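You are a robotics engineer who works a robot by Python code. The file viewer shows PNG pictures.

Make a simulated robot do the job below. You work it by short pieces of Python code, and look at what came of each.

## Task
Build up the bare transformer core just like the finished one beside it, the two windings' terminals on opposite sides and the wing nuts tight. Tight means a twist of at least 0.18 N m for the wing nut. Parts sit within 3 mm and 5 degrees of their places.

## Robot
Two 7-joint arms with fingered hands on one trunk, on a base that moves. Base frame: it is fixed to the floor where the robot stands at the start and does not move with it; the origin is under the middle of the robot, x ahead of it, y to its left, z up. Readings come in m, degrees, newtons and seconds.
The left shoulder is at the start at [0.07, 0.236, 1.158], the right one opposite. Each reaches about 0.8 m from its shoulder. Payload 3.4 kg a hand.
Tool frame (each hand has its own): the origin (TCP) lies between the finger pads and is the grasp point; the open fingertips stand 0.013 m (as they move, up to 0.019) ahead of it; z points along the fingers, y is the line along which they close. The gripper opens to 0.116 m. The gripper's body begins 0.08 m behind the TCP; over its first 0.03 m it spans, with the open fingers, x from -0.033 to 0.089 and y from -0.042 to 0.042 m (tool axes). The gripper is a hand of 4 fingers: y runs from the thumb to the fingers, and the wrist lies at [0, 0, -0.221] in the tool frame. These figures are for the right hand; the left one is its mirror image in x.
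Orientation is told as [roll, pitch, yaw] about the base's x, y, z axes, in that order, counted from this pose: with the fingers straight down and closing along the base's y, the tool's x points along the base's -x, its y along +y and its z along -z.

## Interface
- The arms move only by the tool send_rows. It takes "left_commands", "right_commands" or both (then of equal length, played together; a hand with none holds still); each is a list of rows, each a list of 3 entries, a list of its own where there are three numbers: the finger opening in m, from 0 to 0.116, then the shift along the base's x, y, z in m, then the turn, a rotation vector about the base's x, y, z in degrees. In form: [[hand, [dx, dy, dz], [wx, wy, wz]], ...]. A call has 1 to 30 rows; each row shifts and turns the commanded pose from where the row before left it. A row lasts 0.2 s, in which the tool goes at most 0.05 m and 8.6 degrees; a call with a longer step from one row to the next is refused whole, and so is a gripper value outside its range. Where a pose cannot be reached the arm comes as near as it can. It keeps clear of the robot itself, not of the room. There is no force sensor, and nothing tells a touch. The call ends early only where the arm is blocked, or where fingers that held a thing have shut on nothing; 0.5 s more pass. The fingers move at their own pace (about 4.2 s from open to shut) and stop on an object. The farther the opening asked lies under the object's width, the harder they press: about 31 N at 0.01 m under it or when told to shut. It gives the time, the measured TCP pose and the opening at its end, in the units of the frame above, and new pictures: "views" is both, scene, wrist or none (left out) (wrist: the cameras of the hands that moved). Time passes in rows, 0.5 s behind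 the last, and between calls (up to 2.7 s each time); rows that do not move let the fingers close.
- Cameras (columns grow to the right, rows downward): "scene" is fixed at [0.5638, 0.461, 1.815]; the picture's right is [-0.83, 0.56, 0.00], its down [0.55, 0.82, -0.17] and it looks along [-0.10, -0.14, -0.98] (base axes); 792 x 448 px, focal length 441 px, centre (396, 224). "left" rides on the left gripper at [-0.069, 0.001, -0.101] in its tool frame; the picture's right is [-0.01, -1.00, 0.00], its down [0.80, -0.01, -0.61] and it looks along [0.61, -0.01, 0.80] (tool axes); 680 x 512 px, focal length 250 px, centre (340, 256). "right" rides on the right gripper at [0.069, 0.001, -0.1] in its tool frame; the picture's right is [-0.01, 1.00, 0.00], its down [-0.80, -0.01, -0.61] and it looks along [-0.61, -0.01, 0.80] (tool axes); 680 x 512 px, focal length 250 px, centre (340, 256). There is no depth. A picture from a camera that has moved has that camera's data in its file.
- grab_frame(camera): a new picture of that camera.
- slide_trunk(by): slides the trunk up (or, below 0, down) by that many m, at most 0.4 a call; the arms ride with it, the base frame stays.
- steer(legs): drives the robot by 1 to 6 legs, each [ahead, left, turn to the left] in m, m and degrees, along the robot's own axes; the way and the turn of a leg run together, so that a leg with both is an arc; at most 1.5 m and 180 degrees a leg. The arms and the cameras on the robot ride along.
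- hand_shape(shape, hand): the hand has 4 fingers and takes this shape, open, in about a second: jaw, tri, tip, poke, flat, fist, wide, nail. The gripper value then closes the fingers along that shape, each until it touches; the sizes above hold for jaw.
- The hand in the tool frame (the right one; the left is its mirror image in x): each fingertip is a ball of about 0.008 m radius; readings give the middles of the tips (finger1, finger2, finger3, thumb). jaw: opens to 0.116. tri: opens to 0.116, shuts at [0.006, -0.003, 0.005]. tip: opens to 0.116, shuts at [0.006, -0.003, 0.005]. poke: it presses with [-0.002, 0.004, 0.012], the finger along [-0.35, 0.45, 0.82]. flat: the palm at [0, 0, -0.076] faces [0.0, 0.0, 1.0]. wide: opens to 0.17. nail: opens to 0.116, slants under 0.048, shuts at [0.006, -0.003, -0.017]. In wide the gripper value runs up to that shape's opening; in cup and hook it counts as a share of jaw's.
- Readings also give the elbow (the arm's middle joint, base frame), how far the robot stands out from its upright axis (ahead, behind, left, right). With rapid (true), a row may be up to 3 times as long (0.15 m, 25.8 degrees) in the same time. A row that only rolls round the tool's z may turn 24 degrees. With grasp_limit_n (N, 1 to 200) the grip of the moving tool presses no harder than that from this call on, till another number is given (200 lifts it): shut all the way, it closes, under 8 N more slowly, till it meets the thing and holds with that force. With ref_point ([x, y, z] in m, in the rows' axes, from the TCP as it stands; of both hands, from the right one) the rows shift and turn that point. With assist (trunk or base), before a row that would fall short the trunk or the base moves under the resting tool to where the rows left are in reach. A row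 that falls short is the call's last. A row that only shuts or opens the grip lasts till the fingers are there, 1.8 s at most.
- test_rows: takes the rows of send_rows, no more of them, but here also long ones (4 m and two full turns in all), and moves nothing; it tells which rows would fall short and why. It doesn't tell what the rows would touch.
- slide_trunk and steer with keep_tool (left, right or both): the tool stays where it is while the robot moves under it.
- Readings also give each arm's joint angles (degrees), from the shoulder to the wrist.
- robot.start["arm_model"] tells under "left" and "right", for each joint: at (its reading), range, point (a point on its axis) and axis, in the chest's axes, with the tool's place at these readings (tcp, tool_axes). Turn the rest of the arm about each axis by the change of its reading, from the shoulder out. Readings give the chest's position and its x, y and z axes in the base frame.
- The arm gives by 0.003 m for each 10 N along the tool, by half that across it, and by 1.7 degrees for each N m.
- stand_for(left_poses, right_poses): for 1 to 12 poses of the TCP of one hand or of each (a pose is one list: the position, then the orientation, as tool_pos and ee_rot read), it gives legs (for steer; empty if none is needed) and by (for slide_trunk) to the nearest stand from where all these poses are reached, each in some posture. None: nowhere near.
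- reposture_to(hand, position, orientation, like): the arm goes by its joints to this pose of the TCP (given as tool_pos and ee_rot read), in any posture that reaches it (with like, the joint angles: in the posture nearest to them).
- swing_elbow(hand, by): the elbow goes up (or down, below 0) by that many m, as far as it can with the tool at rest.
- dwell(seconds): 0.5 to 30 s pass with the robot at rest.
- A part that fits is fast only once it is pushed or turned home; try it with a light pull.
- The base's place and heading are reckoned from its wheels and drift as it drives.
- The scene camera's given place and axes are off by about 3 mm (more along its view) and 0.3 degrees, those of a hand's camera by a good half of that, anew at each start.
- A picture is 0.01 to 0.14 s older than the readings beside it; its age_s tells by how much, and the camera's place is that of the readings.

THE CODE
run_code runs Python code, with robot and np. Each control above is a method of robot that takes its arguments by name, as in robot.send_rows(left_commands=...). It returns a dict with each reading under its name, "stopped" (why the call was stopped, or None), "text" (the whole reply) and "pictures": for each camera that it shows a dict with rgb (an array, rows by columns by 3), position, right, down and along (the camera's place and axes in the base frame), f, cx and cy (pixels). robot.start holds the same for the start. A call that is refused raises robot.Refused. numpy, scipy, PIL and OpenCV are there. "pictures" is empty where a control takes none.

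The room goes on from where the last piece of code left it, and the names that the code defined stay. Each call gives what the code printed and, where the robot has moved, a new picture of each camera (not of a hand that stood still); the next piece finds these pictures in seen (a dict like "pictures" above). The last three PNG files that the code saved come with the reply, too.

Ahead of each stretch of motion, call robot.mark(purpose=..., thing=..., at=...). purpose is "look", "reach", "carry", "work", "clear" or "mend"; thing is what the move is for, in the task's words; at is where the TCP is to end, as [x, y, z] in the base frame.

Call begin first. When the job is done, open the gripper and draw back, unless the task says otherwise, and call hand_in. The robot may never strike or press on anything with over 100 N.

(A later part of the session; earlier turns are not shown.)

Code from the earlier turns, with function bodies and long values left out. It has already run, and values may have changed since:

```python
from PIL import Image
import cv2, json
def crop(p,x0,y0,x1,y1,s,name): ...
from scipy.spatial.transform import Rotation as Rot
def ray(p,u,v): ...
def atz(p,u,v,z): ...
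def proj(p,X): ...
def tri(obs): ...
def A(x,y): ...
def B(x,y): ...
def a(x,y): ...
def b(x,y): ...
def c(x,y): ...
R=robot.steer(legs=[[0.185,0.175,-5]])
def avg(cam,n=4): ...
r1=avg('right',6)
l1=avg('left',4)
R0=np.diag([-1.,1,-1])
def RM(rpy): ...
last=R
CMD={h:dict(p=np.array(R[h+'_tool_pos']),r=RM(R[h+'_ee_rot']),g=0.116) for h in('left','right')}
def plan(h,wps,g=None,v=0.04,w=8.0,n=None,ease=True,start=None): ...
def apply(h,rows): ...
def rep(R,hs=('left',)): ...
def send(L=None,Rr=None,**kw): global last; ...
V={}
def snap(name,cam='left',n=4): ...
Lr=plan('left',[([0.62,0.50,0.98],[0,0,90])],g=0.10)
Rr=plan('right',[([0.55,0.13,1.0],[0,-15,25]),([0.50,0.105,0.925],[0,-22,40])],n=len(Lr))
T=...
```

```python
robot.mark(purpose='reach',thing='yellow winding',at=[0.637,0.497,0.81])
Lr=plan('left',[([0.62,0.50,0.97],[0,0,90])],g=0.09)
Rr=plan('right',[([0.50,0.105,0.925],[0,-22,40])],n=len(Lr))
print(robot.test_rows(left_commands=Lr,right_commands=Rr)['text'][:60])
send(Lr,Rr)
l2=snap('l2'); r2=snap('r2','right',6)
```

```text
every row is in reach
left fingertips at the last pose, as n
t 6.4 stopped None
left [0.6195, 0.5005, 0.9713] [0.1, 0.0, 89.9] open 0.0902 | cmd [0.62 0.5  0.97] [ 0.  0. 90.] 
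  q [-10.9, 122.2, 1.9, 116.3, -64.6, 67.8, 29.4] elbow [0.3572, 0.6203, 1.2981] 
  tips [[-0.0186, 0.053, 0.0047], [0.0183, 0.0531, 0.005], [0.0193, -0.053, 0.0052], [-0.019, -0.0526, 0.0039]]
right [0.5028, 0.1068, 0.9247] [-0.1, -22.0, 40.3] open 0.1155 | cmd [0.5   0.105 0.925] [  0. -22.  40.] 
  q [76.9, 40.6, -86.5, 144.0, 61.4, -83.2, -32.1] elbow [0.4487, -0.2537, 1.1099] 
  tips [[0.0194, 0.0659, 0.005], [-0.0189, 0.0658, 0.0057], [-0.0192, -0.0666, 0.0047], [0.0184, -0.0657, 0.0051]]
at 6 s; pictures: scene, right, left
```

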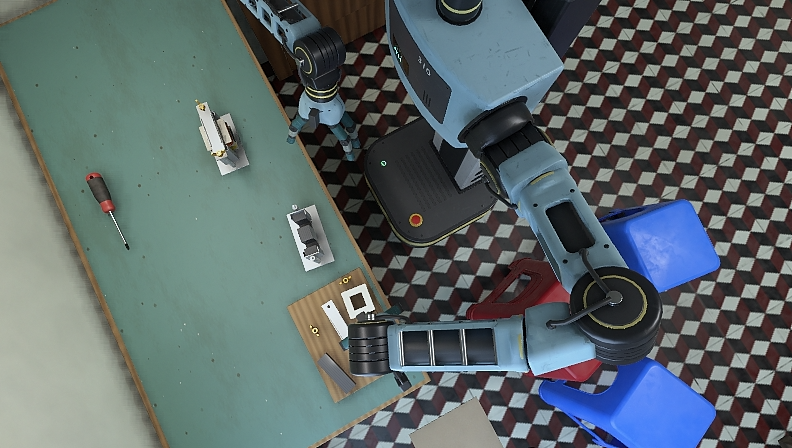

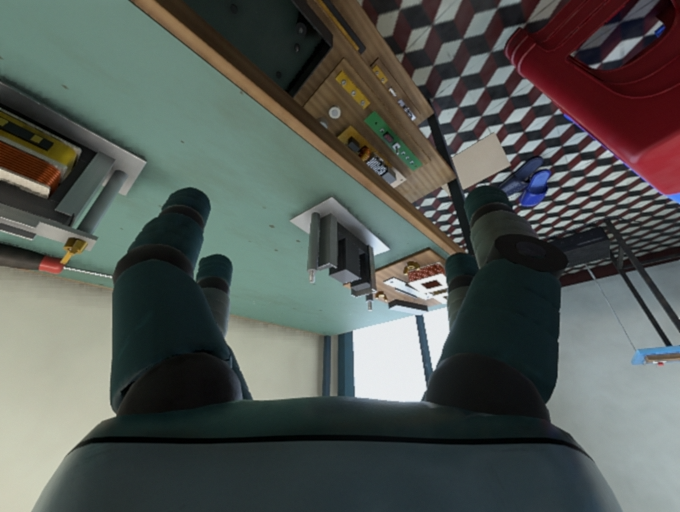

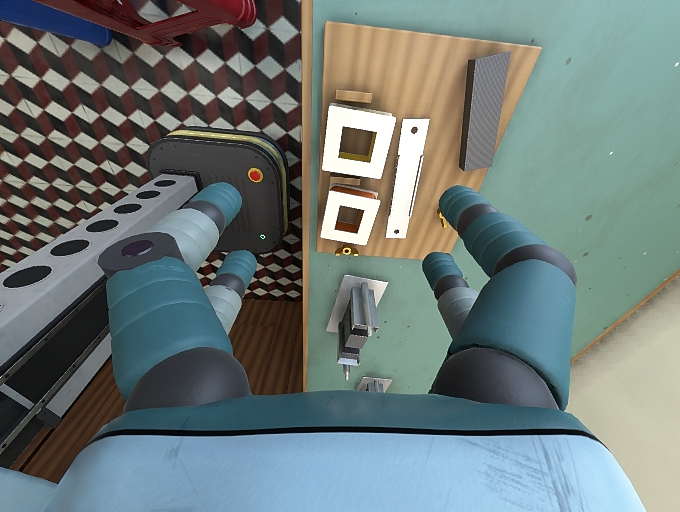

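```python
crop(l2,310,75,450,270,6,'a.png')
crop(r2,280,185,460,325,7,'b.png')
crop(r2,0,70,170,290,6,'c.png')
```

```text
at 6 s; pictures: a.png, b.png, c.png
```

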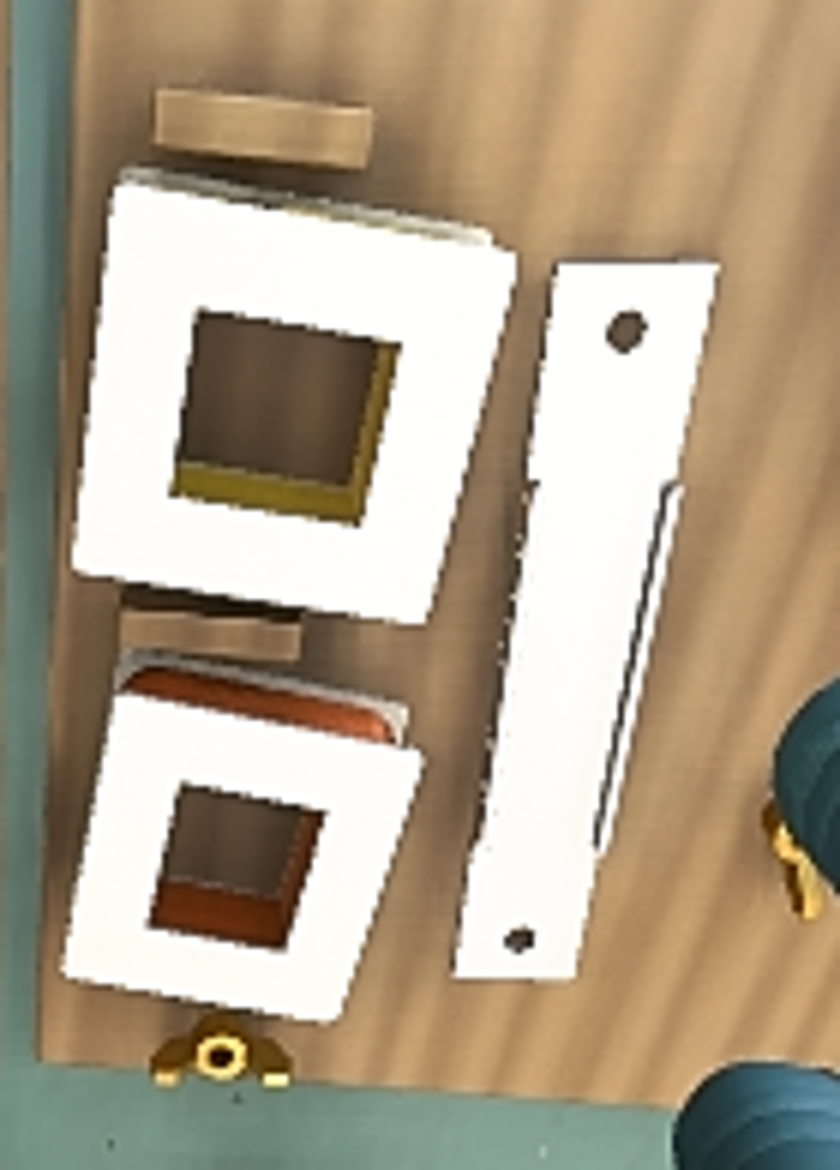

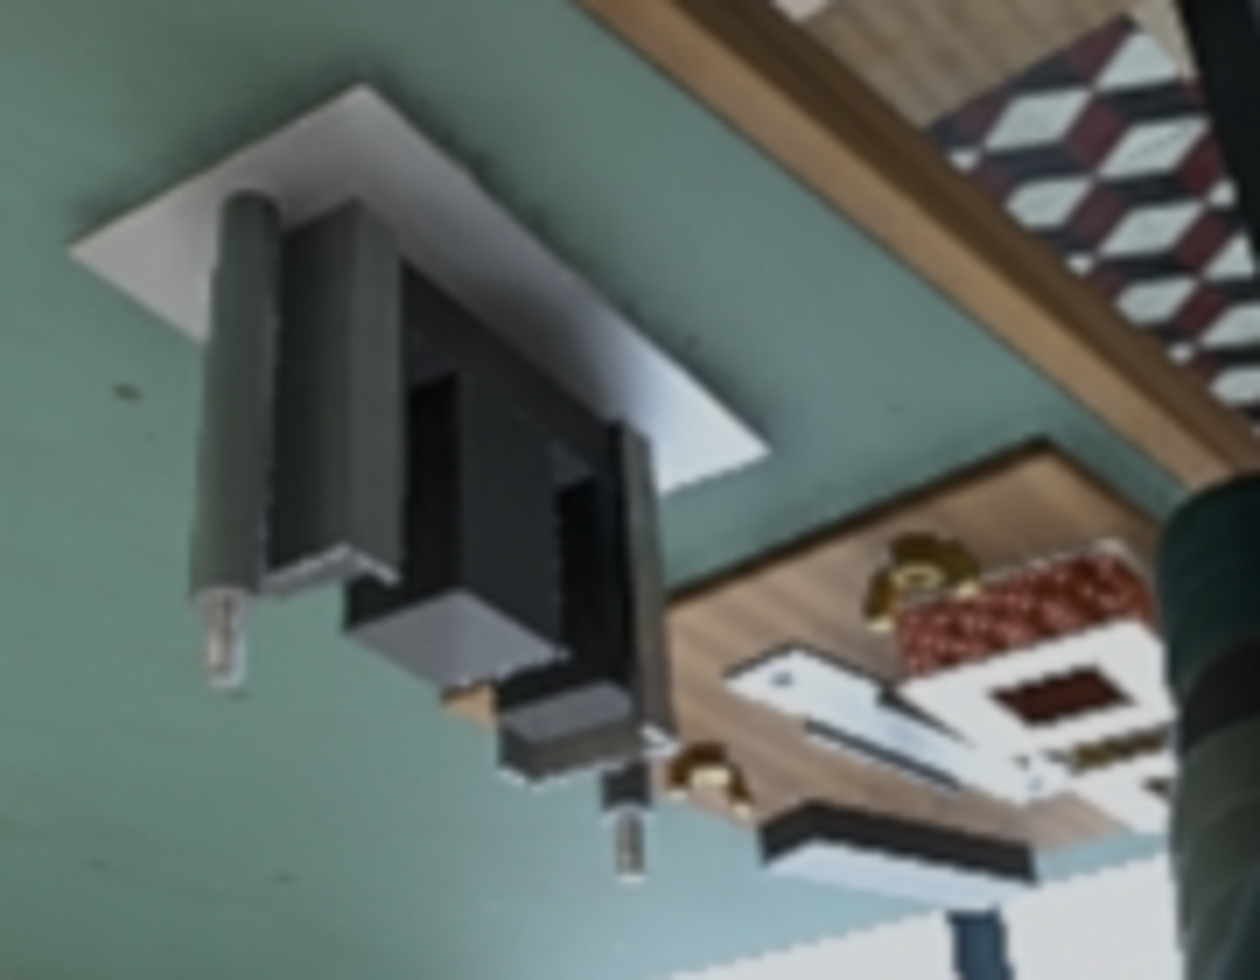

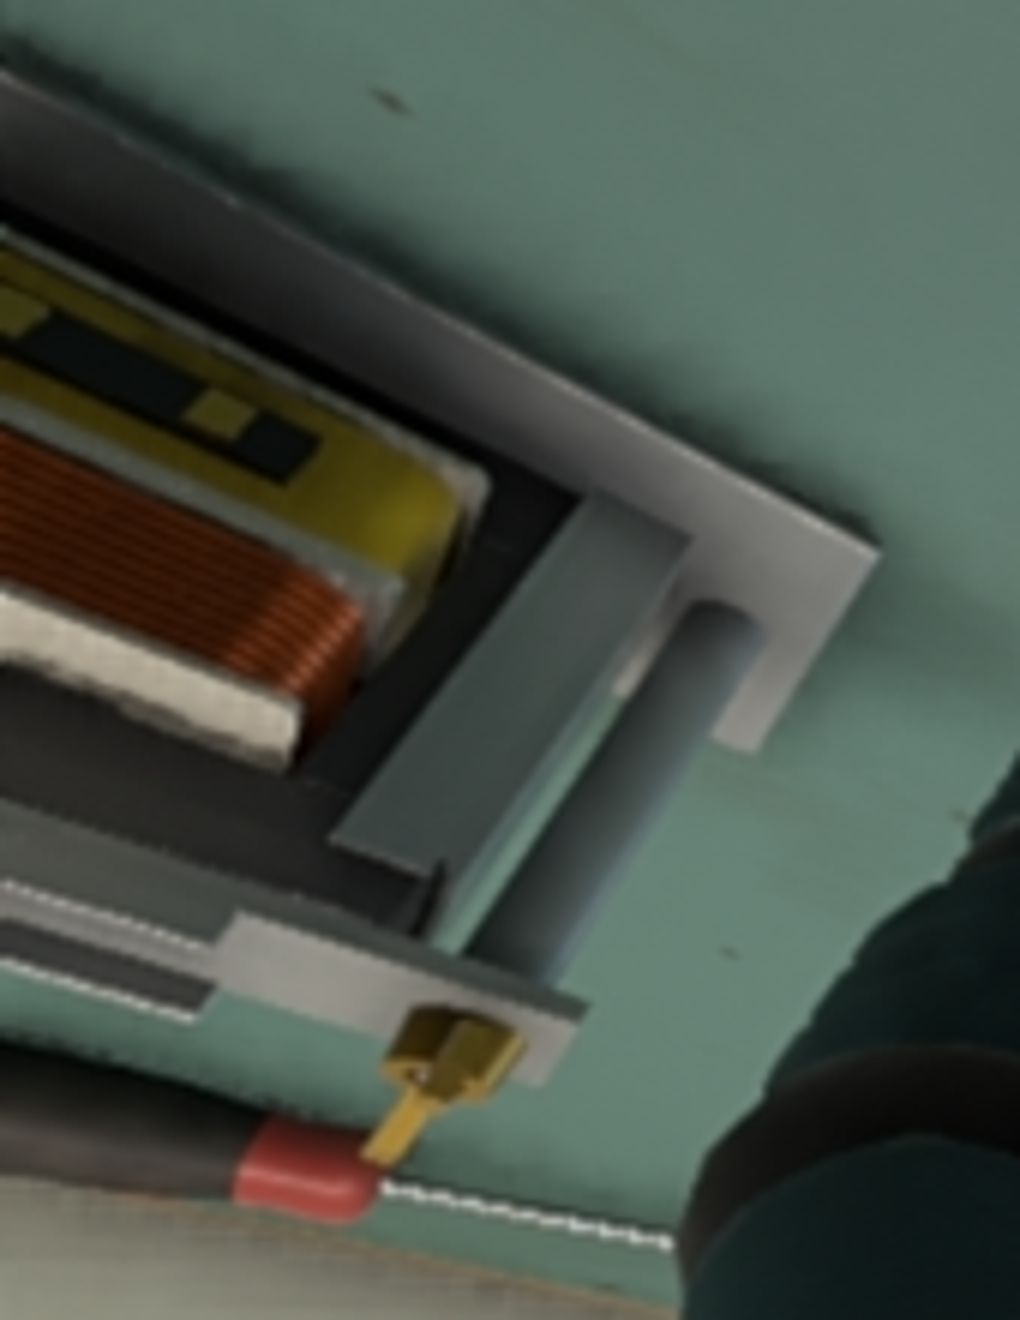

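```python
def L2(x,y): return (l2,310+x/6,75+y/6)
def R1b(x,y): return (r1,440+x/6,25+y/6)
for n,o in dict(y1=[L2(72,570),R1b(966,76)],y2=[L2(114,183),R1b(1263,102)],y3=[L2(517,254),R1b(1025,493)],y4=[L2(426,627),R1b(758,473)],
  r1=[L2(62,976),R1b(502,94)],r2=[L2(117,692),R1b(817,147)],r3=[L2(424,750),R1b(631,503)],r4=[L2(336,1026),R1b(347,460)],
  h1=[L2(519,940),R1b(295,651)],h2=[L2(626,331),R1b(830,603)],n1=[L2(221,1056),R1b(248,331)]).items():
    print(n,*tri(o),atz(*o[0],.817))
for x,y in((157,90),(374,108),(367,168),(155,143),(121,612),(302,622),(297,661)): print(atz(*L2(x,y),.797))
```

```text
y1 [0.6009 0.4814 0.8121] [array([-1. , -0.1]), array([-0.5,  1.2])] [0.6023 0.4829 0.817 ]
y2 [0.6095 0.5388 0.8114] [array([-0.8, -0.1]), array([-0.5,  0.9])] [0.6105 0.5394 0.817 ]
y3 [0.6714 0.5298 0.8119] [array([-0.3, -0. ]), array([-0. ,  0.3])] [0.6707 0.5306 0.817 ]
y4 [0.663  0.4719 0.8124] [array([-0.8, -0.1]), array([-0.2,  0.8])] [0.6631 0.4735 0.817 ]
r1 [0.5957 0.3976 0.8117] [array([-0.7, -0. ]), array([-0.3,  1.1])] [0.5971 0.401  0.817 ]
r2 [0.6086 0.4592 0.8118] [array([-0.5, -0. ]), array([-0.2,  0.7])] [0.6094 0.4614 0.817 ]
r3 [0.6658 0.4481 0.8115] [array([-0.2, -0. ]), array([-0. ,  0.2])] [0.6651 0.4507 0.817 ]
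r4 [0.653  0.3857 0.8121] [array([-0.8, -0.1]), array([-0.1,  0.9])] [0.6534 0.3891 0.817 ]
h1 [0.6941 0.395  0.7925] [array([-0.5, -0.1]), array([-0. ,  0.5])] [0.6882 0.4102 0.817 ]
h2 [0.6949 0.5155 0.7922] [array([-0.7, -0. ]), array([-0.1,  0.6])] [0.6889 0.5202 0.817 ]
n1 [0.6296 0.3665 0.7969] [array([-0.6, -0. ]), array([-0.1,  0.8])] [0.6297 0.3812 0.817 ]
[0.6166 0.5494 0.797 ]
[0.6498 0.5473 0.797 ]
[0.6494 0.5394 0.797 ]
[0.6162 0.5425 0.797 ]
[0.6096 0.4685 0.797 ]
[0.6432 0.4668 0.797 ]
[0.6427 0.4593 0.797 ]
at 6 s; pictures: none, as the robot has not moved
```

```python
send(plan('left',[([0.636,0.5055,0.855],[0,0,171.5])],g=0.064))
l3=snap('l3')
crop(l3,200,0,560,300,3,'a.png')
```

```text
t 9.3 stopped None
left [0.6338, 0.5052, 0.8552] [0.2, -0.1, 171.4] open 0.0632 | cmd [0.636  0.5055 0.855 ] [  0.    0.  171.5] 
  q [-35.4, 132.3, 0.7, 110.6, -62.7, 43.1, 109.0] elbow [0.4298, 0.5835, 1.2886] 
  tips [[-0.0192, 0.0395, 0.0057], [0.0192, 0.0404, 0.0052], [0.019, -0.0394, 0.0049], [-0.0194, -0.04, 0.0055]]
at 9 s; pictures: scene, left, a.png
```

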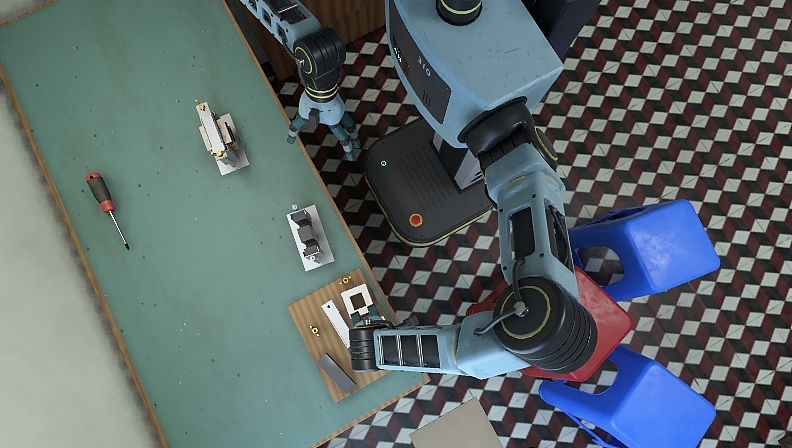

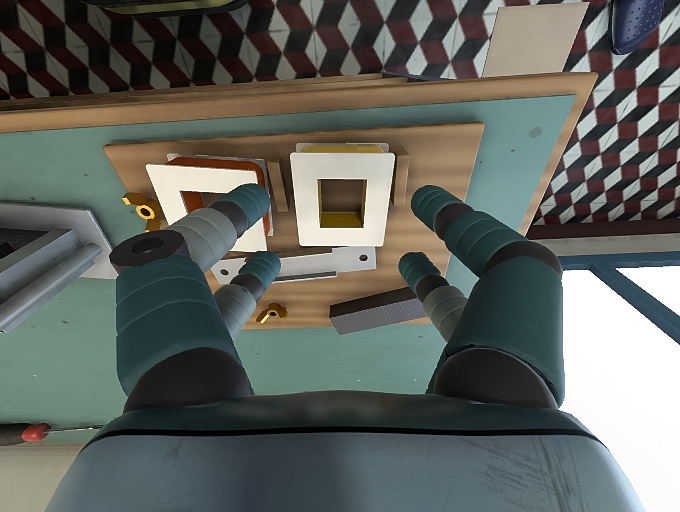

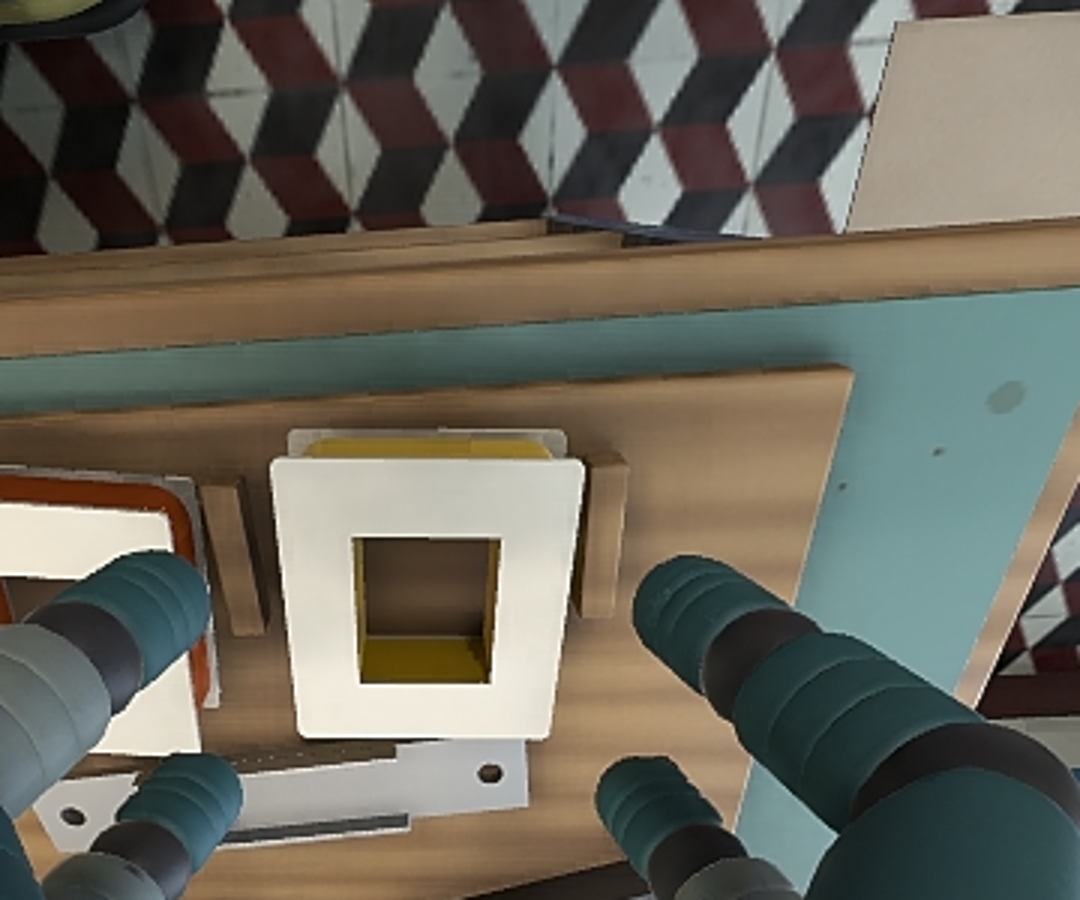

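```python
def toolT(p):
    h=p['cam']; return np.array(p['rd'][h+'_tool_pos']),RM(p['rd'][h+'_ee_rot']).as_matrix()@R0
for k,p in V.items():
    t,M=toolT(p); print(k,M.T@(p['position']-t),M.T@p['right'],M.T@p['down'],M.T@p['along'])
def overlay(p,box,s,name,lines=(),pts=(),balls=()):
    x0,y0,x1,y1=box
    im=np.array(Image.fromarray(p['rgb']).crop(box).resize(((x1-x0)*s,(y1-y0)*s),Image.BICUBIC))
    f=lambda X:((proj(p,X)-[x0,y0])*s-.5)
    for Ls in lines: cv2.polylines(im,[np.round(f(np.array(Ls))*16).astype(np.int32)],False,(255,0,0),1,cv2.LINE_AA,4)
    for X in pts: cv2.drawMarker(im,tuple(np.round(f(X)).astype(int).tolist()),(255,0,255),cv2.MARKER_CROSS,10,1)
    for X,r in balls:
        d=X-p['position'];D=np.linalg.norm(d);d/=D;e1=np.cross(d,[0.3,0.5,.1]);e1/=np.linalg.norm(e1);e2=np.cross(d,e1);a_=np.linspace(0,2*np.pi,40)
        rr=r/np.sqrt(1-(r/D)**2)
        cv2.polylines(im,[np.round(f(X+rr*(np.outer(np.cos(a_),e1)+np.outer(np.sin(a_),e2)))*16).astype(np.int32)],False,(255,255,0),1,cv2.LINE_AA,4)
    Image.fromarray(im).save(name)
t,M=toolT(l3)
tips=[[-.019,.04,.005],[.019,.04,.005],[.019,-.04,.005],[-.019,-.04,.005]]
overlay(l3,(200,130,470,300),5,'a.png',balls=[(t+M@x,.008) for x in tips])
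crop(l3,0,125,220,345,5,'b.png')
crop(l3,240,270,450,345,6,'c.png')
```

```text
r1 [ 0.069   0.0005 -0.1007] [-0.0086  1.      0.0014] [-0.7939 -0.0059 -0.608 ] [-0.608  -0.0063  0.7939]
l1 [-0.068  -0.0002 -0.1009] [-0.0078 -0.9999 -0.0002] [ 0.7941 -0.0062 -0.6077] [ 0.6077 -0.0049  0.7942]
l2 [-0.0681 -0.0007 -0.1   ] [-0.0076 -1.      0.0003] [ 0.7929 -0.0062 -0.6094] [ 0.6094 -0.0044  0.7929]
r2 [ 0.0691  0.0005 -0.1015] [-0.0078  1.     -0.0024] [-0.7943 -0.0077 -0.6075] [-0.6075 -0.0029  0.7944]
l3 [-0.0668  0.0015 -0.0999] [-0.0112 -0.9999 -0.0001] [ 0.7944 -0.0089 -0.6073] [ 0.6073 -0.0068  0.7944]
at 9 s; pictures: a.png, b.png, c.png
```

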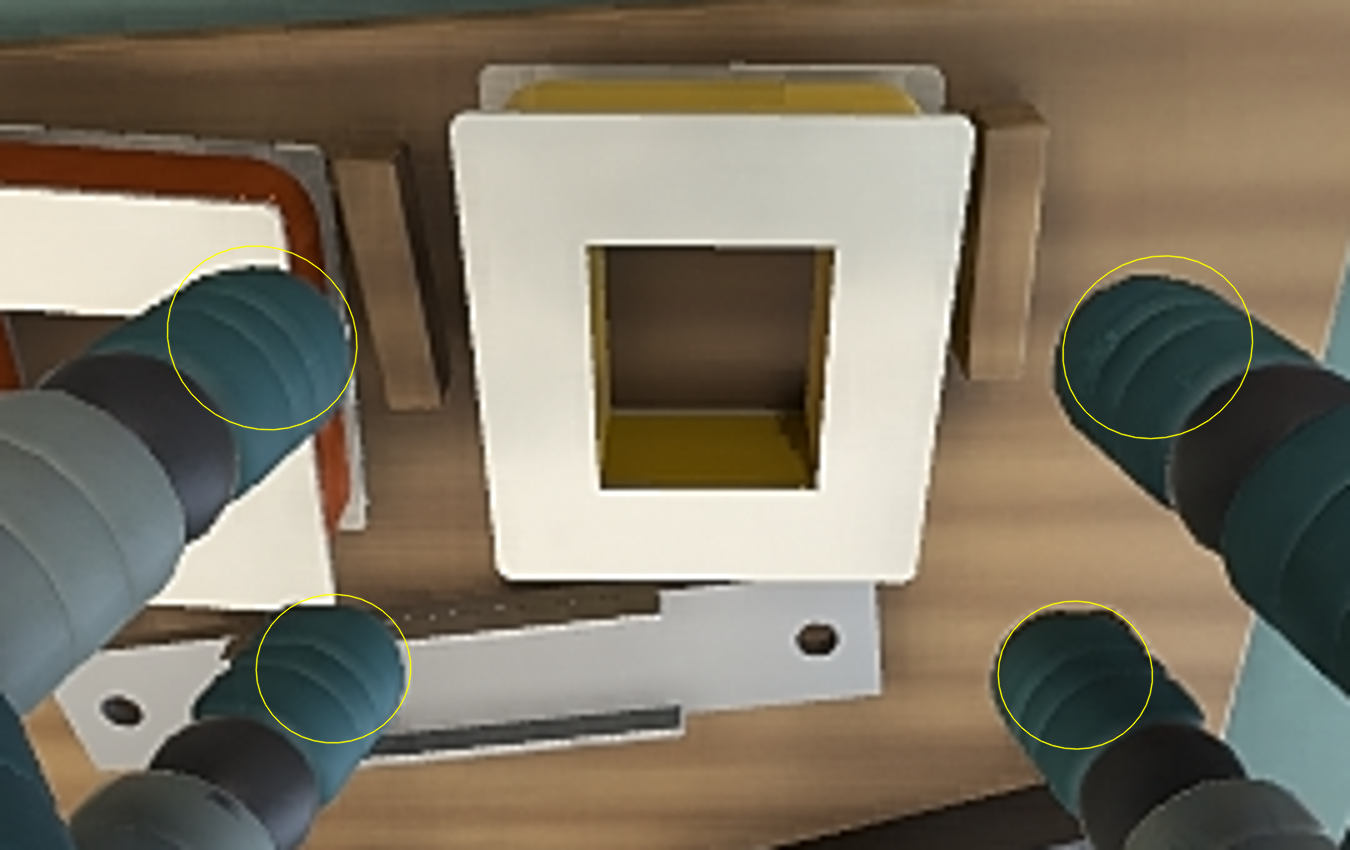

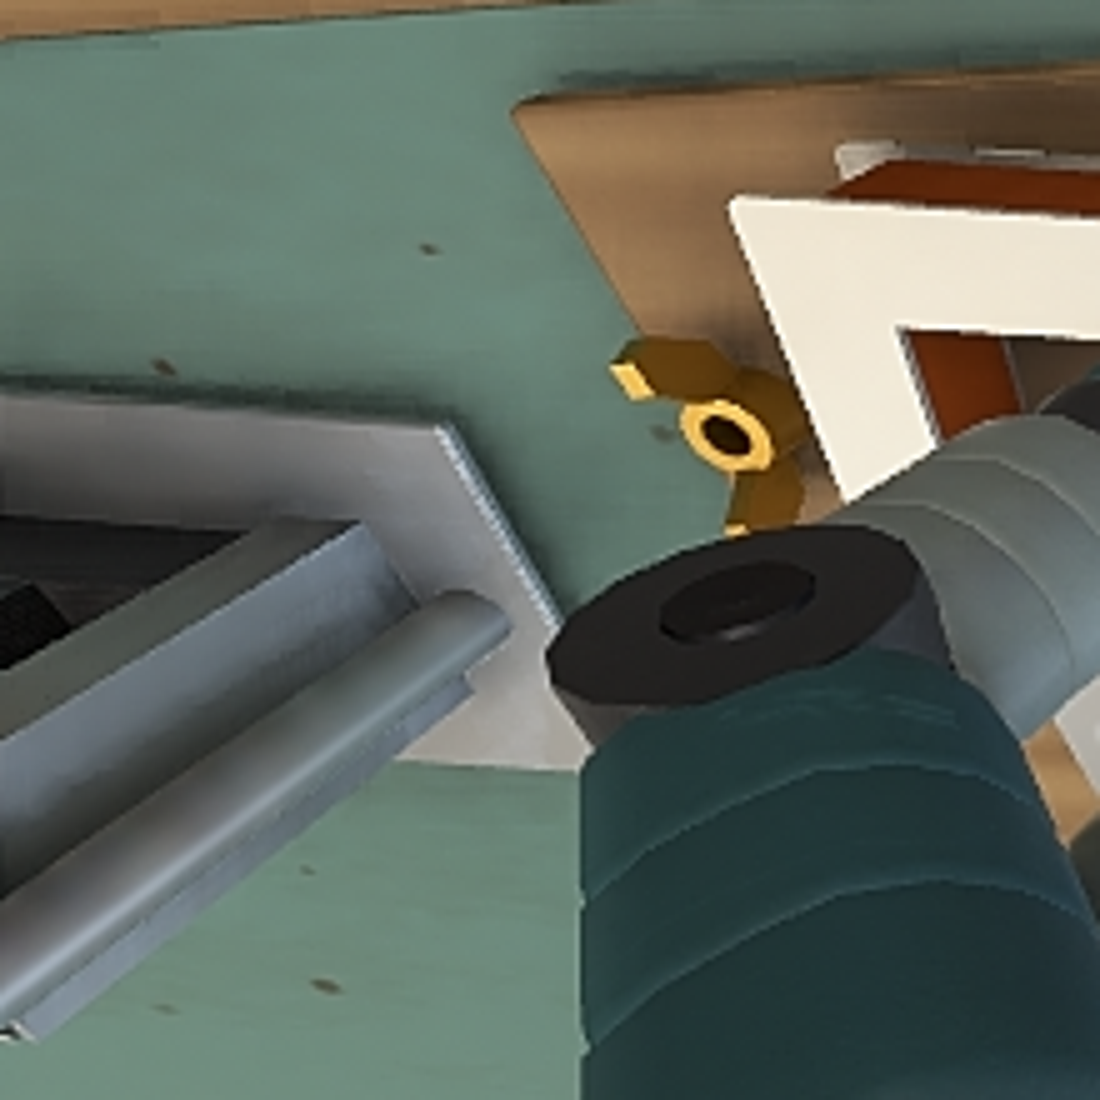

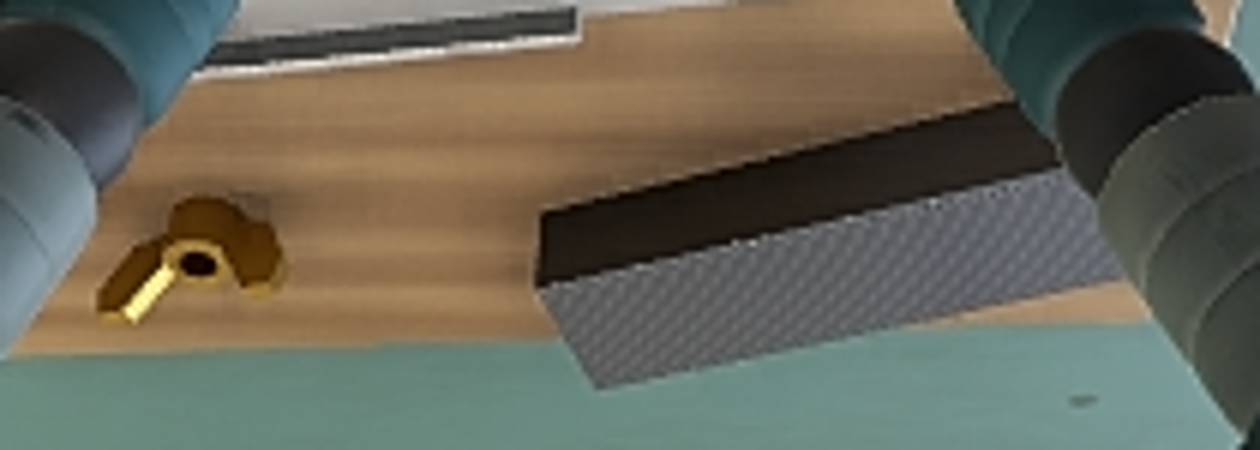

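```python
crop(l2,310,240,410,400,8,'a.png')
crop(l2,440,30,630,230,6,'b.png')
crop(l1,210,0,640,75,3,'c.png')
```

```text
at 9 s; pictures: a.png, b.png, c.png
```

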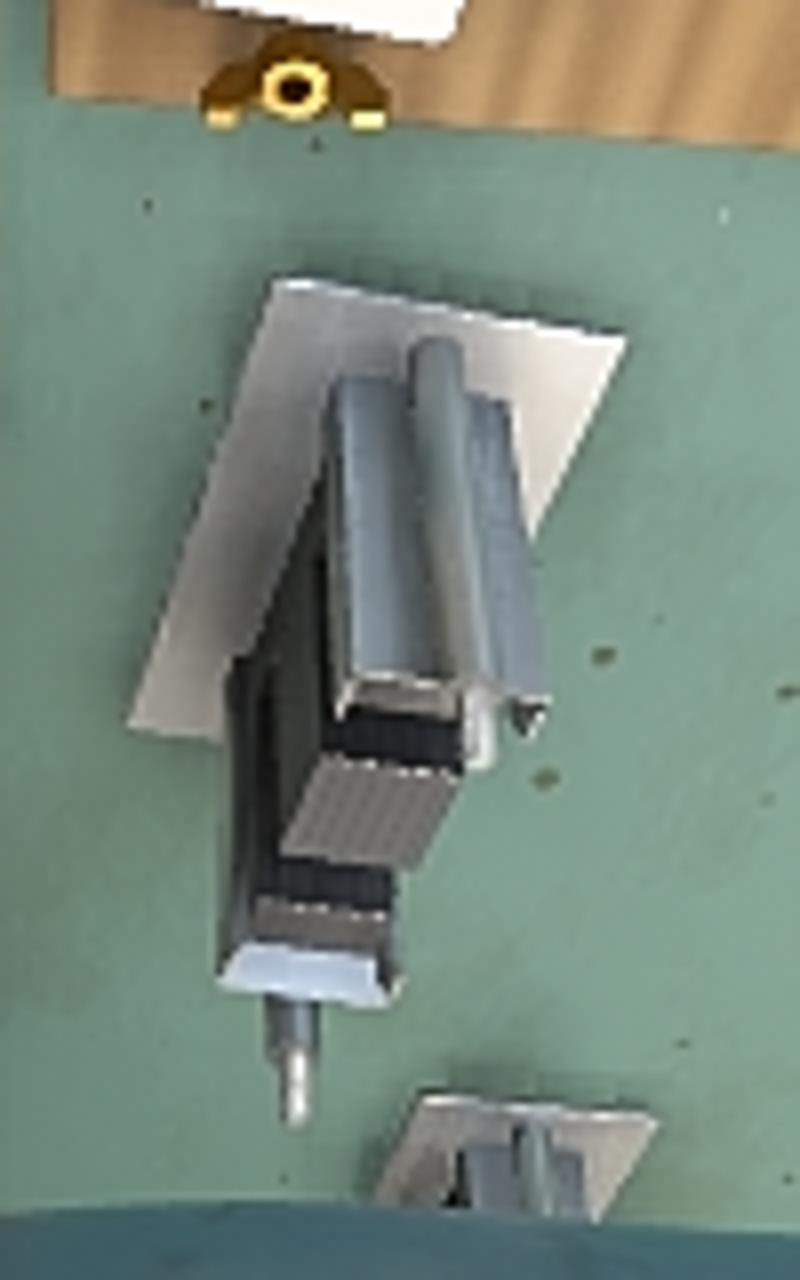

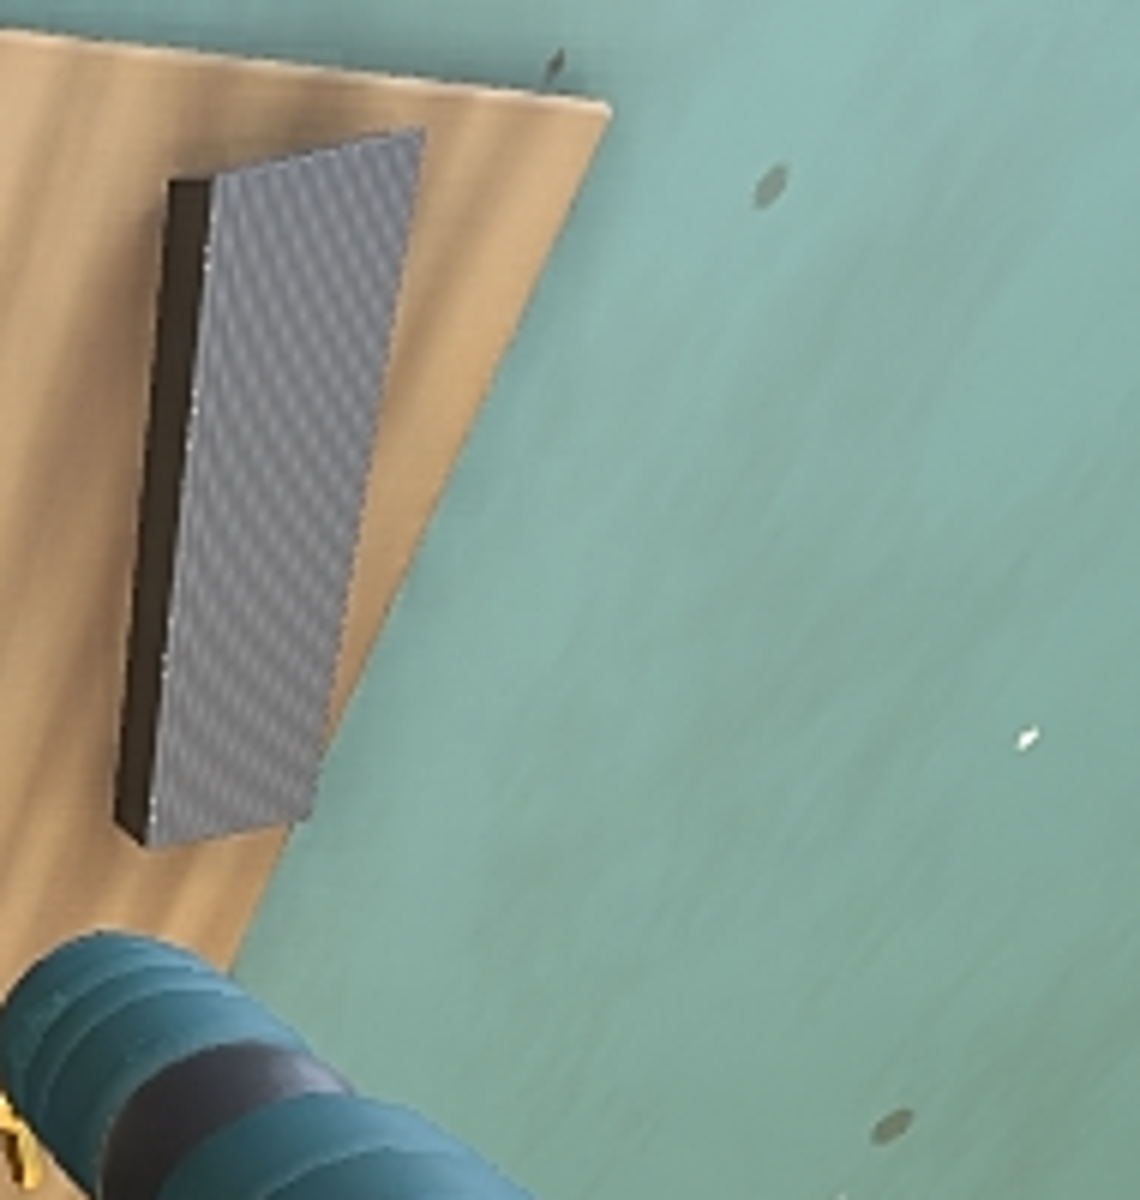

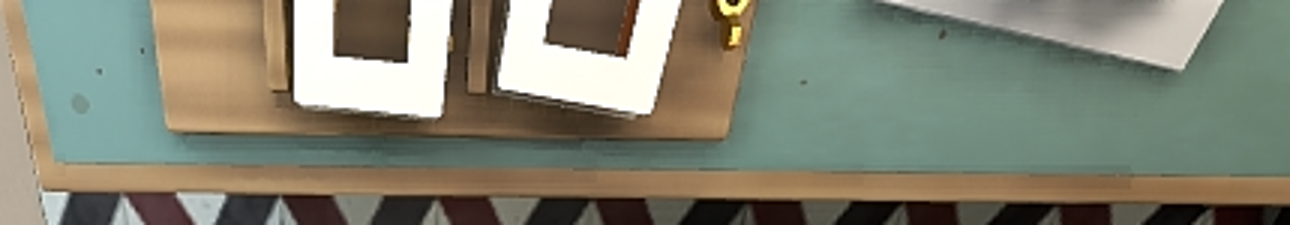

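```python
from scipy.optimize import least_squares
OBS=[]
def add(view,x0,y0,s,**pts):
    for n,(x,y) in pts.items(): OBS.append((view,n,x0+x/s,y0+y/s))
add('l1',210,0,3,sA=(80,103),sB=(99,71),sC=(143,50),s1=(804,82),s2=(942,34),b1=(1182,72),yh1=(406,62),yh2=(334,55),rh1=(627,59),rh2=(544,41))
add('l2',310,240,8,n1=(295,88),s1=(148,206),s2=(207,405),s3=(317,145),s4=(603,656),s5=(545,778),b1=(126,729),b3=(276,286),b4=(627,340),c3=(325,755),c4=(463,772),c2=(412,871),c1=(277,853),st1=(296,1122),sw=(724,214))
add('l2',310,75,6,yh1=(168,496),yh2=(197,307),yh3=(403,344),yh4=(360,528),rh1=(149,927),rh2=(178,782),rh3=(326,810),rh4=(285,951),h1=(519,940),h2=(626,331))
add('l2',440,30,6,k1=(148,849),k2=(215,178),k3=(426,126),k4=(310,819),k1b=(113,820),k2b=(168,180))
add('l3',200,0,3,sA=(1006,397),sB=(938,452),sC=(842,486))
add('l3',200,130,5,yh1=(586,244),yh2=(836,246),yh3=(818,490),yh4=(600,490),h1=(123,711),h2=(817,640))
add('l3',0,125,5,s1=(429,249),s2=(163,367),s3=(662,434),s4=(326,986),n1=(726,436),b3=(437,428),rh1=(897,326))
add('l3',240,270,6,k1=(536,289),k4=(600,391),k1b=(541,213),n2=(198,263))
add('r1',305,50,8,b1=(155,108),b2=(114,608),b3=(1040,259),b4=(901,729),s1=(1141,61),s2=(792,184),s5=(86,794),s4=(340,816),sw=(1036,796),c2=(480,587),c4=(686,618),c1=(514,366),c3=(733,400),st1=(179,459),st2=(1064,600))
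add('r1',440,25,6,n1=(248,331),n2=(361,873),h1=(295,651),h2=(830,603),rh1=(533,209),rh2=(693,232),rh3=(604,409),rh4=(455,387),yh1=(985,188),yh2=(1130,200),yh3=(1008,401),yh4=(870,395),s3=(90,368),k1=(596,877),k4=(579,982),k2=(1036,768))
add('r2',280,185,7,b1=(363,84),b2=(68,250),b3=(773,449),c1=(462,590),c2=(344,632),c3=(567,656),st1=(225,682),st2=(630,876),s5=(125,390),h1=(783,680))
LAB=None
def corr(p,m,e=None):
    """apply a mount correction m (camera axes: 3 shift, 3 turn) and a per-view one e"""
    C=np.stack([p['right'],p['down'],p['along']],1); U,_,Vt=np.linalg.svd(C); C=U@Vt
    if e is not None: m=m+e
    q=dict(p); q['position']=p['position']+C@m[:3]; C2=C@Rot.from_rotvec(m[3:6]).as_matrix()
    q['right'],q['down'],q['along']=C2.T; return q
def BA(sv=(0.0003,0.001),show=True):
    global MT,PT,VC
    views=sorted({o[0] for o in OBS}); names=sorted({o[1] for o in OBS if sum(q[1]==o[1] for q in OBS)>1})
    X0=np.array([tri([(V[v],u,w) for v,n,u,w in OBS if n==nm])[0] for nm in names])
    idx={v:([names.index(o[1]) for o in OBS if o[0]==v and o[1] in names],np.array([o[2:] for o in OBS if o[0]==v and o[1] in names])) for v in views}
    nv=len(views)
    def un(x): return {'left':x[:6],'right':x[6:12]},x[12:12+6*nv].reshape(-1,6),x[12+6*nv:].reshape(-1,3)
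    def f(x):
        m,e,X=un(x); r=[]
        for i,v in enumerate(views): r.append(((proj(corr(V[v],m[V[v]['cam']],e[i]),X[idx[v][0]])-idx[v][1])/0.35).ravel())
        r.append(x[:12]/np.tile([.0015]*3+[.003]*3,2)); r.append((e/np.repeat(sv,3)).ravel())
        return np.concatenate(r)
    s=least_squares(f,np.r_[np.zeros(12+6*nv),X0.ravel()],loss='soft_l1',f_scale=2,x_scale=.001)
    MT,e,X=un(s.x); PT=dict(zip(names,X)); VC={v:corr(V[v],MT[V[v]['cam']],e[i]) for i,v in enumerate(views)}
    print('mount',MT)
    for i,v in enumerate(views):
        r=proj(VC[v],X[idx[v][0]])-idx[v][1]; j=np.argmax(np.linalg.norm(r,axis=1))
        print(v,'rms %.2f'%np.sqrt((r**2).mean()),'worst',names[idx[v][0][j]],np.round(r[j],1),e[i])
    if show:
        for n in names: print(n,PT[n])
BA()
```

```text
mount {'left': array([ 0.    ,  0.0015, -0.0002,  0.0031, -0.0019,  0.0003]), 'right': array([ 0.0003,  0.0003,  0.0006,  0.0004, -0.0007,  0.0012])}
l1 rms 0.25 worst yh1 [0.5 0.4] [-0.0001 -0.     -0.      0.0003  0.0002 -0.0006]
l2 rms 1.96 worst s4 [14.8 -0.4] [-0.      0.0001  0.0003 -0.0003  0.0002 -0.0003]
l3 rms 1.92 worst s4 [ -0.8 -12.1] [ 0.0001 -0.     -0.0003  0.0004 -0.0007  0.0011]
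r1 rms 2.94 worst s4 [ 0.5 18. ] [ 0.0001  0.0001  0.     -0.0005  0.0006  0.0002]
r2 rms 2.48 worst s5 [-11.1  -0.1] [-0.0001 -0.0001  0.      0.0005 -0.0007 -0.    ]
b1 [0.5951 0.173  0.7861]
b2 [0.6642 0.157  0.7864]
b3 [0.6273 0.3127 0.7864]
b4 [0.6968 0.2973 0.7864]
c1 [0.6286 0.2223 0.8505]
c2 [0.6554 0.2167 0.8504]
c3 [0.6357 0.2534 0.8508]
c4 [0.6627 0.2474 0.8497]
h1 [0.6942 0.395  0.7935]
h2 [0.6951 0.5148 0.7934]
k1 [0.7524 0.4774 0.8052]
k1b [0.7527 0.4774 0.7893]
k2 [0.7337 0.5712 0.8047]
k4 [0.7793 0.4832 0.8053]
n1 [0.6298 0.3664 0.7983]
n2 [0.7474 0.4227 0.7981]
rh1 [0.6136 0.4092 0.8127]
rh2 [0.6203 0.4411 0.8132]
rh3 [0.6484 0.4354 0.8128]
rh4 [0.6418 0.4038 0.8129]
s1 [0.6035 0.3265 0.7813]
s2 [0.6141 0.2735 0.7814]
s3 [0.6347 0.3411 0.7816]
s4 [0.732  0.193  0.7797]
s5 [0.6921 0.1697 0.7976]
sA [0.6194 0.6327 0.7798]
sB [0.6289 0.621  0.7803]
sC [0.6335 0.6012 0.7806]
st1 [0.6323 0.1766 0.8799]
st2 [0.6594 0.293  0.8792]
sw [0.7124 0.3251 0.7812]
yh1 [0.6182 0.4931 0.8133]
yh2 [0.6225 0.5217 0.8131]
yh3 [0.6549 0.5168 0.8132]
yh4 [0.6509 0.4882 0.8131]
at 9 s; pictures: none, as the robot has not moved
```

```python
OBS=[o for o in OBS if o[1] not in('s4','s5')]
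BA(show=False)
def rect(ps):
    ps=np.array(ps); c=ps.mean(0); u=(ps[1]-ps[0]+ps[2]-ps[3])/2; w=(ps[3]-ps[0]+ps[2]-ps[1])/2
    return c,np.round([np.linalg.norm(u),np.linalg.norm(w)],4),np.round([np.degrees(np.arctan2(u[1],u[0])),np.degrees(np.arctan2(w[1],w[0]))+90],2)
for n,ks in dict(base='b1 b3 b4 b2',leg='c1 c3 c4 c2',yh='yh1 yh2 yh3 yh4',rh='rh1 rh2 rh3 rh4').items(): print(n,*rect([PT[k] for k in ks.split()]))
print(PT['st1'],PT['st2'],np.linalg.norm(PT['st1']-PT['st2']),np.linalg.norm(PT['h1']-PT['h2']))
q=VC['l3']; zt=PT['yh1'][2]
f3=lambda x,y,z=zt: atz(q,200+x/5,130+y/5,z)
print('yellow outer',*rect([f3(448,112),f3(976,115),f3(914,582),f3(498,580)]))
cy=np.mean([PT['yh%d'%i] for i in(1,2,3,4)],0); e=np.array([np.cos(np.radians(81.5)),np.sin(np.radians(81.5)),0]); ex=np.array([e[1],-e[0],0])
for X in (f3(281,204),f3(336,604),f3(448,112),f3(976,115)): print('along',(X-cy)@ex,'across',(X-cy)@e)
print('yellow bottom',tri([(q,200+478/5,130+65/5),(VC['r1'],440+872/6,25+88/6)]))
print('rib top',tri([(q,200+1024/5,130+378/5),(VC['l2'],310+367/6,75+168/6)]),tri([(q,200+442/5,130+408/5),(VC['l2'],310+301/6,75+627/6)]))
print('pin',(atz(VC['l1'],210+453/3,42/3,.801)-cy)@np.array([ex,e]).T)
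```

```text
mount {'left': array([-0.    ,  0.0012, -0.0001,  0.0028, -0.0015, -0.    ]), 'right': array([ 0.0001,  0.0003,  0.001 ,  0.0008, -0.0003,  0.0015])}
l1 rms 0.24 worst yh1 [0.5 0.4] [-0.0001 -0.     -0.      0.0002  0.0003 -0.0006]
l2 rms 0.24 worst b3 [-0.2 -0.9] [ 0.      0.0001  0.0002 -0.0003 -0.0001  0.0002]
l3 rms 0.12 worst yh1 [0.4 0.2] [ 0.0001 -0.0001 -0.0002  0.0004 -0.0003  0.0004]
r1 rms 0.19 worst k1 [0.  0.9] [ 0.      0.0001 -0.     -0.0005  0.0004  0.0001]
r2 rms 0.21 worst c3 [-0.4 -0.3] [-0.     -0.0001  0.0001  0.0005 -0.0004  0.    ]
base [0.6459 0.2349 0.7861] [0.1437 0.0709] [76.93 77.18]
leg [0.6456 0.2348 0.8501] [0.0317 0.0275] [76.89 77.72]
yh [0.6366 0.505  0.8127] [0.0289 0.0329] [81.7  81.45]
rh [0.6311 0.4223 0.8125] [0.0324 0.0287] [78.28 78.88]
[0.6323 0.1764 0.8797] [0.6594 0.2928 0.8789] 0.11952933111064754 0.1199090347769699
yellow outer [0.6365 0.5048 0.8129] [0.0579 0.0623] [81.77 81.52]
along -0.020877681133474275 across -0.049337615983523056
along 0.03561844754017045 across -0.05250253100524486
along -0.03111107519499769 across -0.029090517616426174
along -0.03133563799163535 across 0.028662154088204266
yellow bottom (array([0.6016, 0.4809, 0.7913]), [array([-0.1, -0.2]), array([-0. ,  0.1])])
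rib top (array([0.6462, 0.5423, 0.8089]), [array([-3.4,  3.1]), array([-1.7, -2.9])]) (array([0.6424, 0.4666, 0.8001]), [array([-0.3,  0.1]), array([-0. , -0.2])])
pin [-0.0079 -0.0318]
at 9 s; pictures: none, as the robot has not moved
```

```python
print('rib2',tri([(q,200+968/5,130+378/5),(VC['l2'],310+367/6,75+168/6)]),tri([(q,200+390/5,130+410/5),(VC['l2'],310+297/6,75+661/6)]))
V['l2']['cmd']=(np.array([.62,.5,.97]),RM([0,0,90]));V['l3']['cmd']=(CMD['left']['p'].copy(),CMD['left']['r'])
for k in('l2','l3'):
    t,r=V[k]['cmd'];M=r.as_matrix()@R0;p=V[k];print(k,M.T@(p['position']-t),M.T@p['right'],M.T@p['along'])
t,r=V['l3']['cmd'];M=r.as_matrix()@R0
def onplane(p,u,v,P0,n):
    o,d=ray(p,u,v); return o+d*((P0-o)@n)/(d@n)
for u,v in((431,200),(460,225),(525,268),(150,255)): print(M.T@(onplane(q,u,v,t+M@[-.019,0,0],M[:,0])-t))
def snap(name,cam='left',n=4):
    p=avg(cam,n); p['rd']={k:v for k,v in last.items() if k not in('pictures','text')}; p['cmd']=(CMD[cam]['p'].copy(),CMD[cam]['r']); V[name]=p
    t,r=p['cmd'];M=r.as_matrix()@R0;print(name,'cam in cmd frame',M.T@(p['position']-t),M.T@p['right'],M.T@p['along'])
    return corr(p,MT[cam])
```

```text
rib2 (array([0.649 , 0.539 , 0.7979]), [array([-0.1,  0.1]), array([-0. , -0.1])]) (array([0.6422, 0.4594, 0.799 ]), [array([ 0.1, -0.1]), array([0. , 0.1])])
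l2 [-0.0686 -0.0005 -0.1013] [-0.0059 -1.      0.002 ] [ 0.6094 -0.002   0.7929]
l3 [-0.0688  0.0017 -0.1002] [-0.0095 -0.9999  0.0034] [ 0.6059 -0.003   0.7955]
[-0.019  -0.0405  0.0074]
[-0.019  -0.0454 -0.0155]
[-0.019  -0.0556 -0.0416]
[-0.019   0.0629 -0.0367]
at 9 s; pictures: none, as the robot has not moved
```

```python
send(plan('left',[([0.6365,0.5057,0.814],[0,0,171.6])],g=0.061,v=0.01))
l4=snap('l4')
crop(l4,200,130,480,340,5,'a.png')
```

```text
t 11.0 stopped None
left [0.6351, 0.5044, 0.8156] [0.2, -0.2, 171.3] open 0.0602 | cmd [0.6365 0.5057 0.814 ] [  0.    0.  171.6] 
  q [-44.9, 133.4, 3.1, 107.5, -64.4, 37.6, 110.3] elbow [0.4529, 0.5776, 1.2722] 
  tips [[-0.0192, 0.0378, 0.0044], [0.0196, 0.038, 0.0054], [0.019, -0.0379, 0.0047], [-0.0188, -0.0374, 0.0052]]
l4 cam in cmd frame [-0.0682  0.0002 -0.1012] [-0.0055 -1.      0.0043] [0.6049 0.0001 0.7964]
at 11 s; pictures: scene, left, a.png
```

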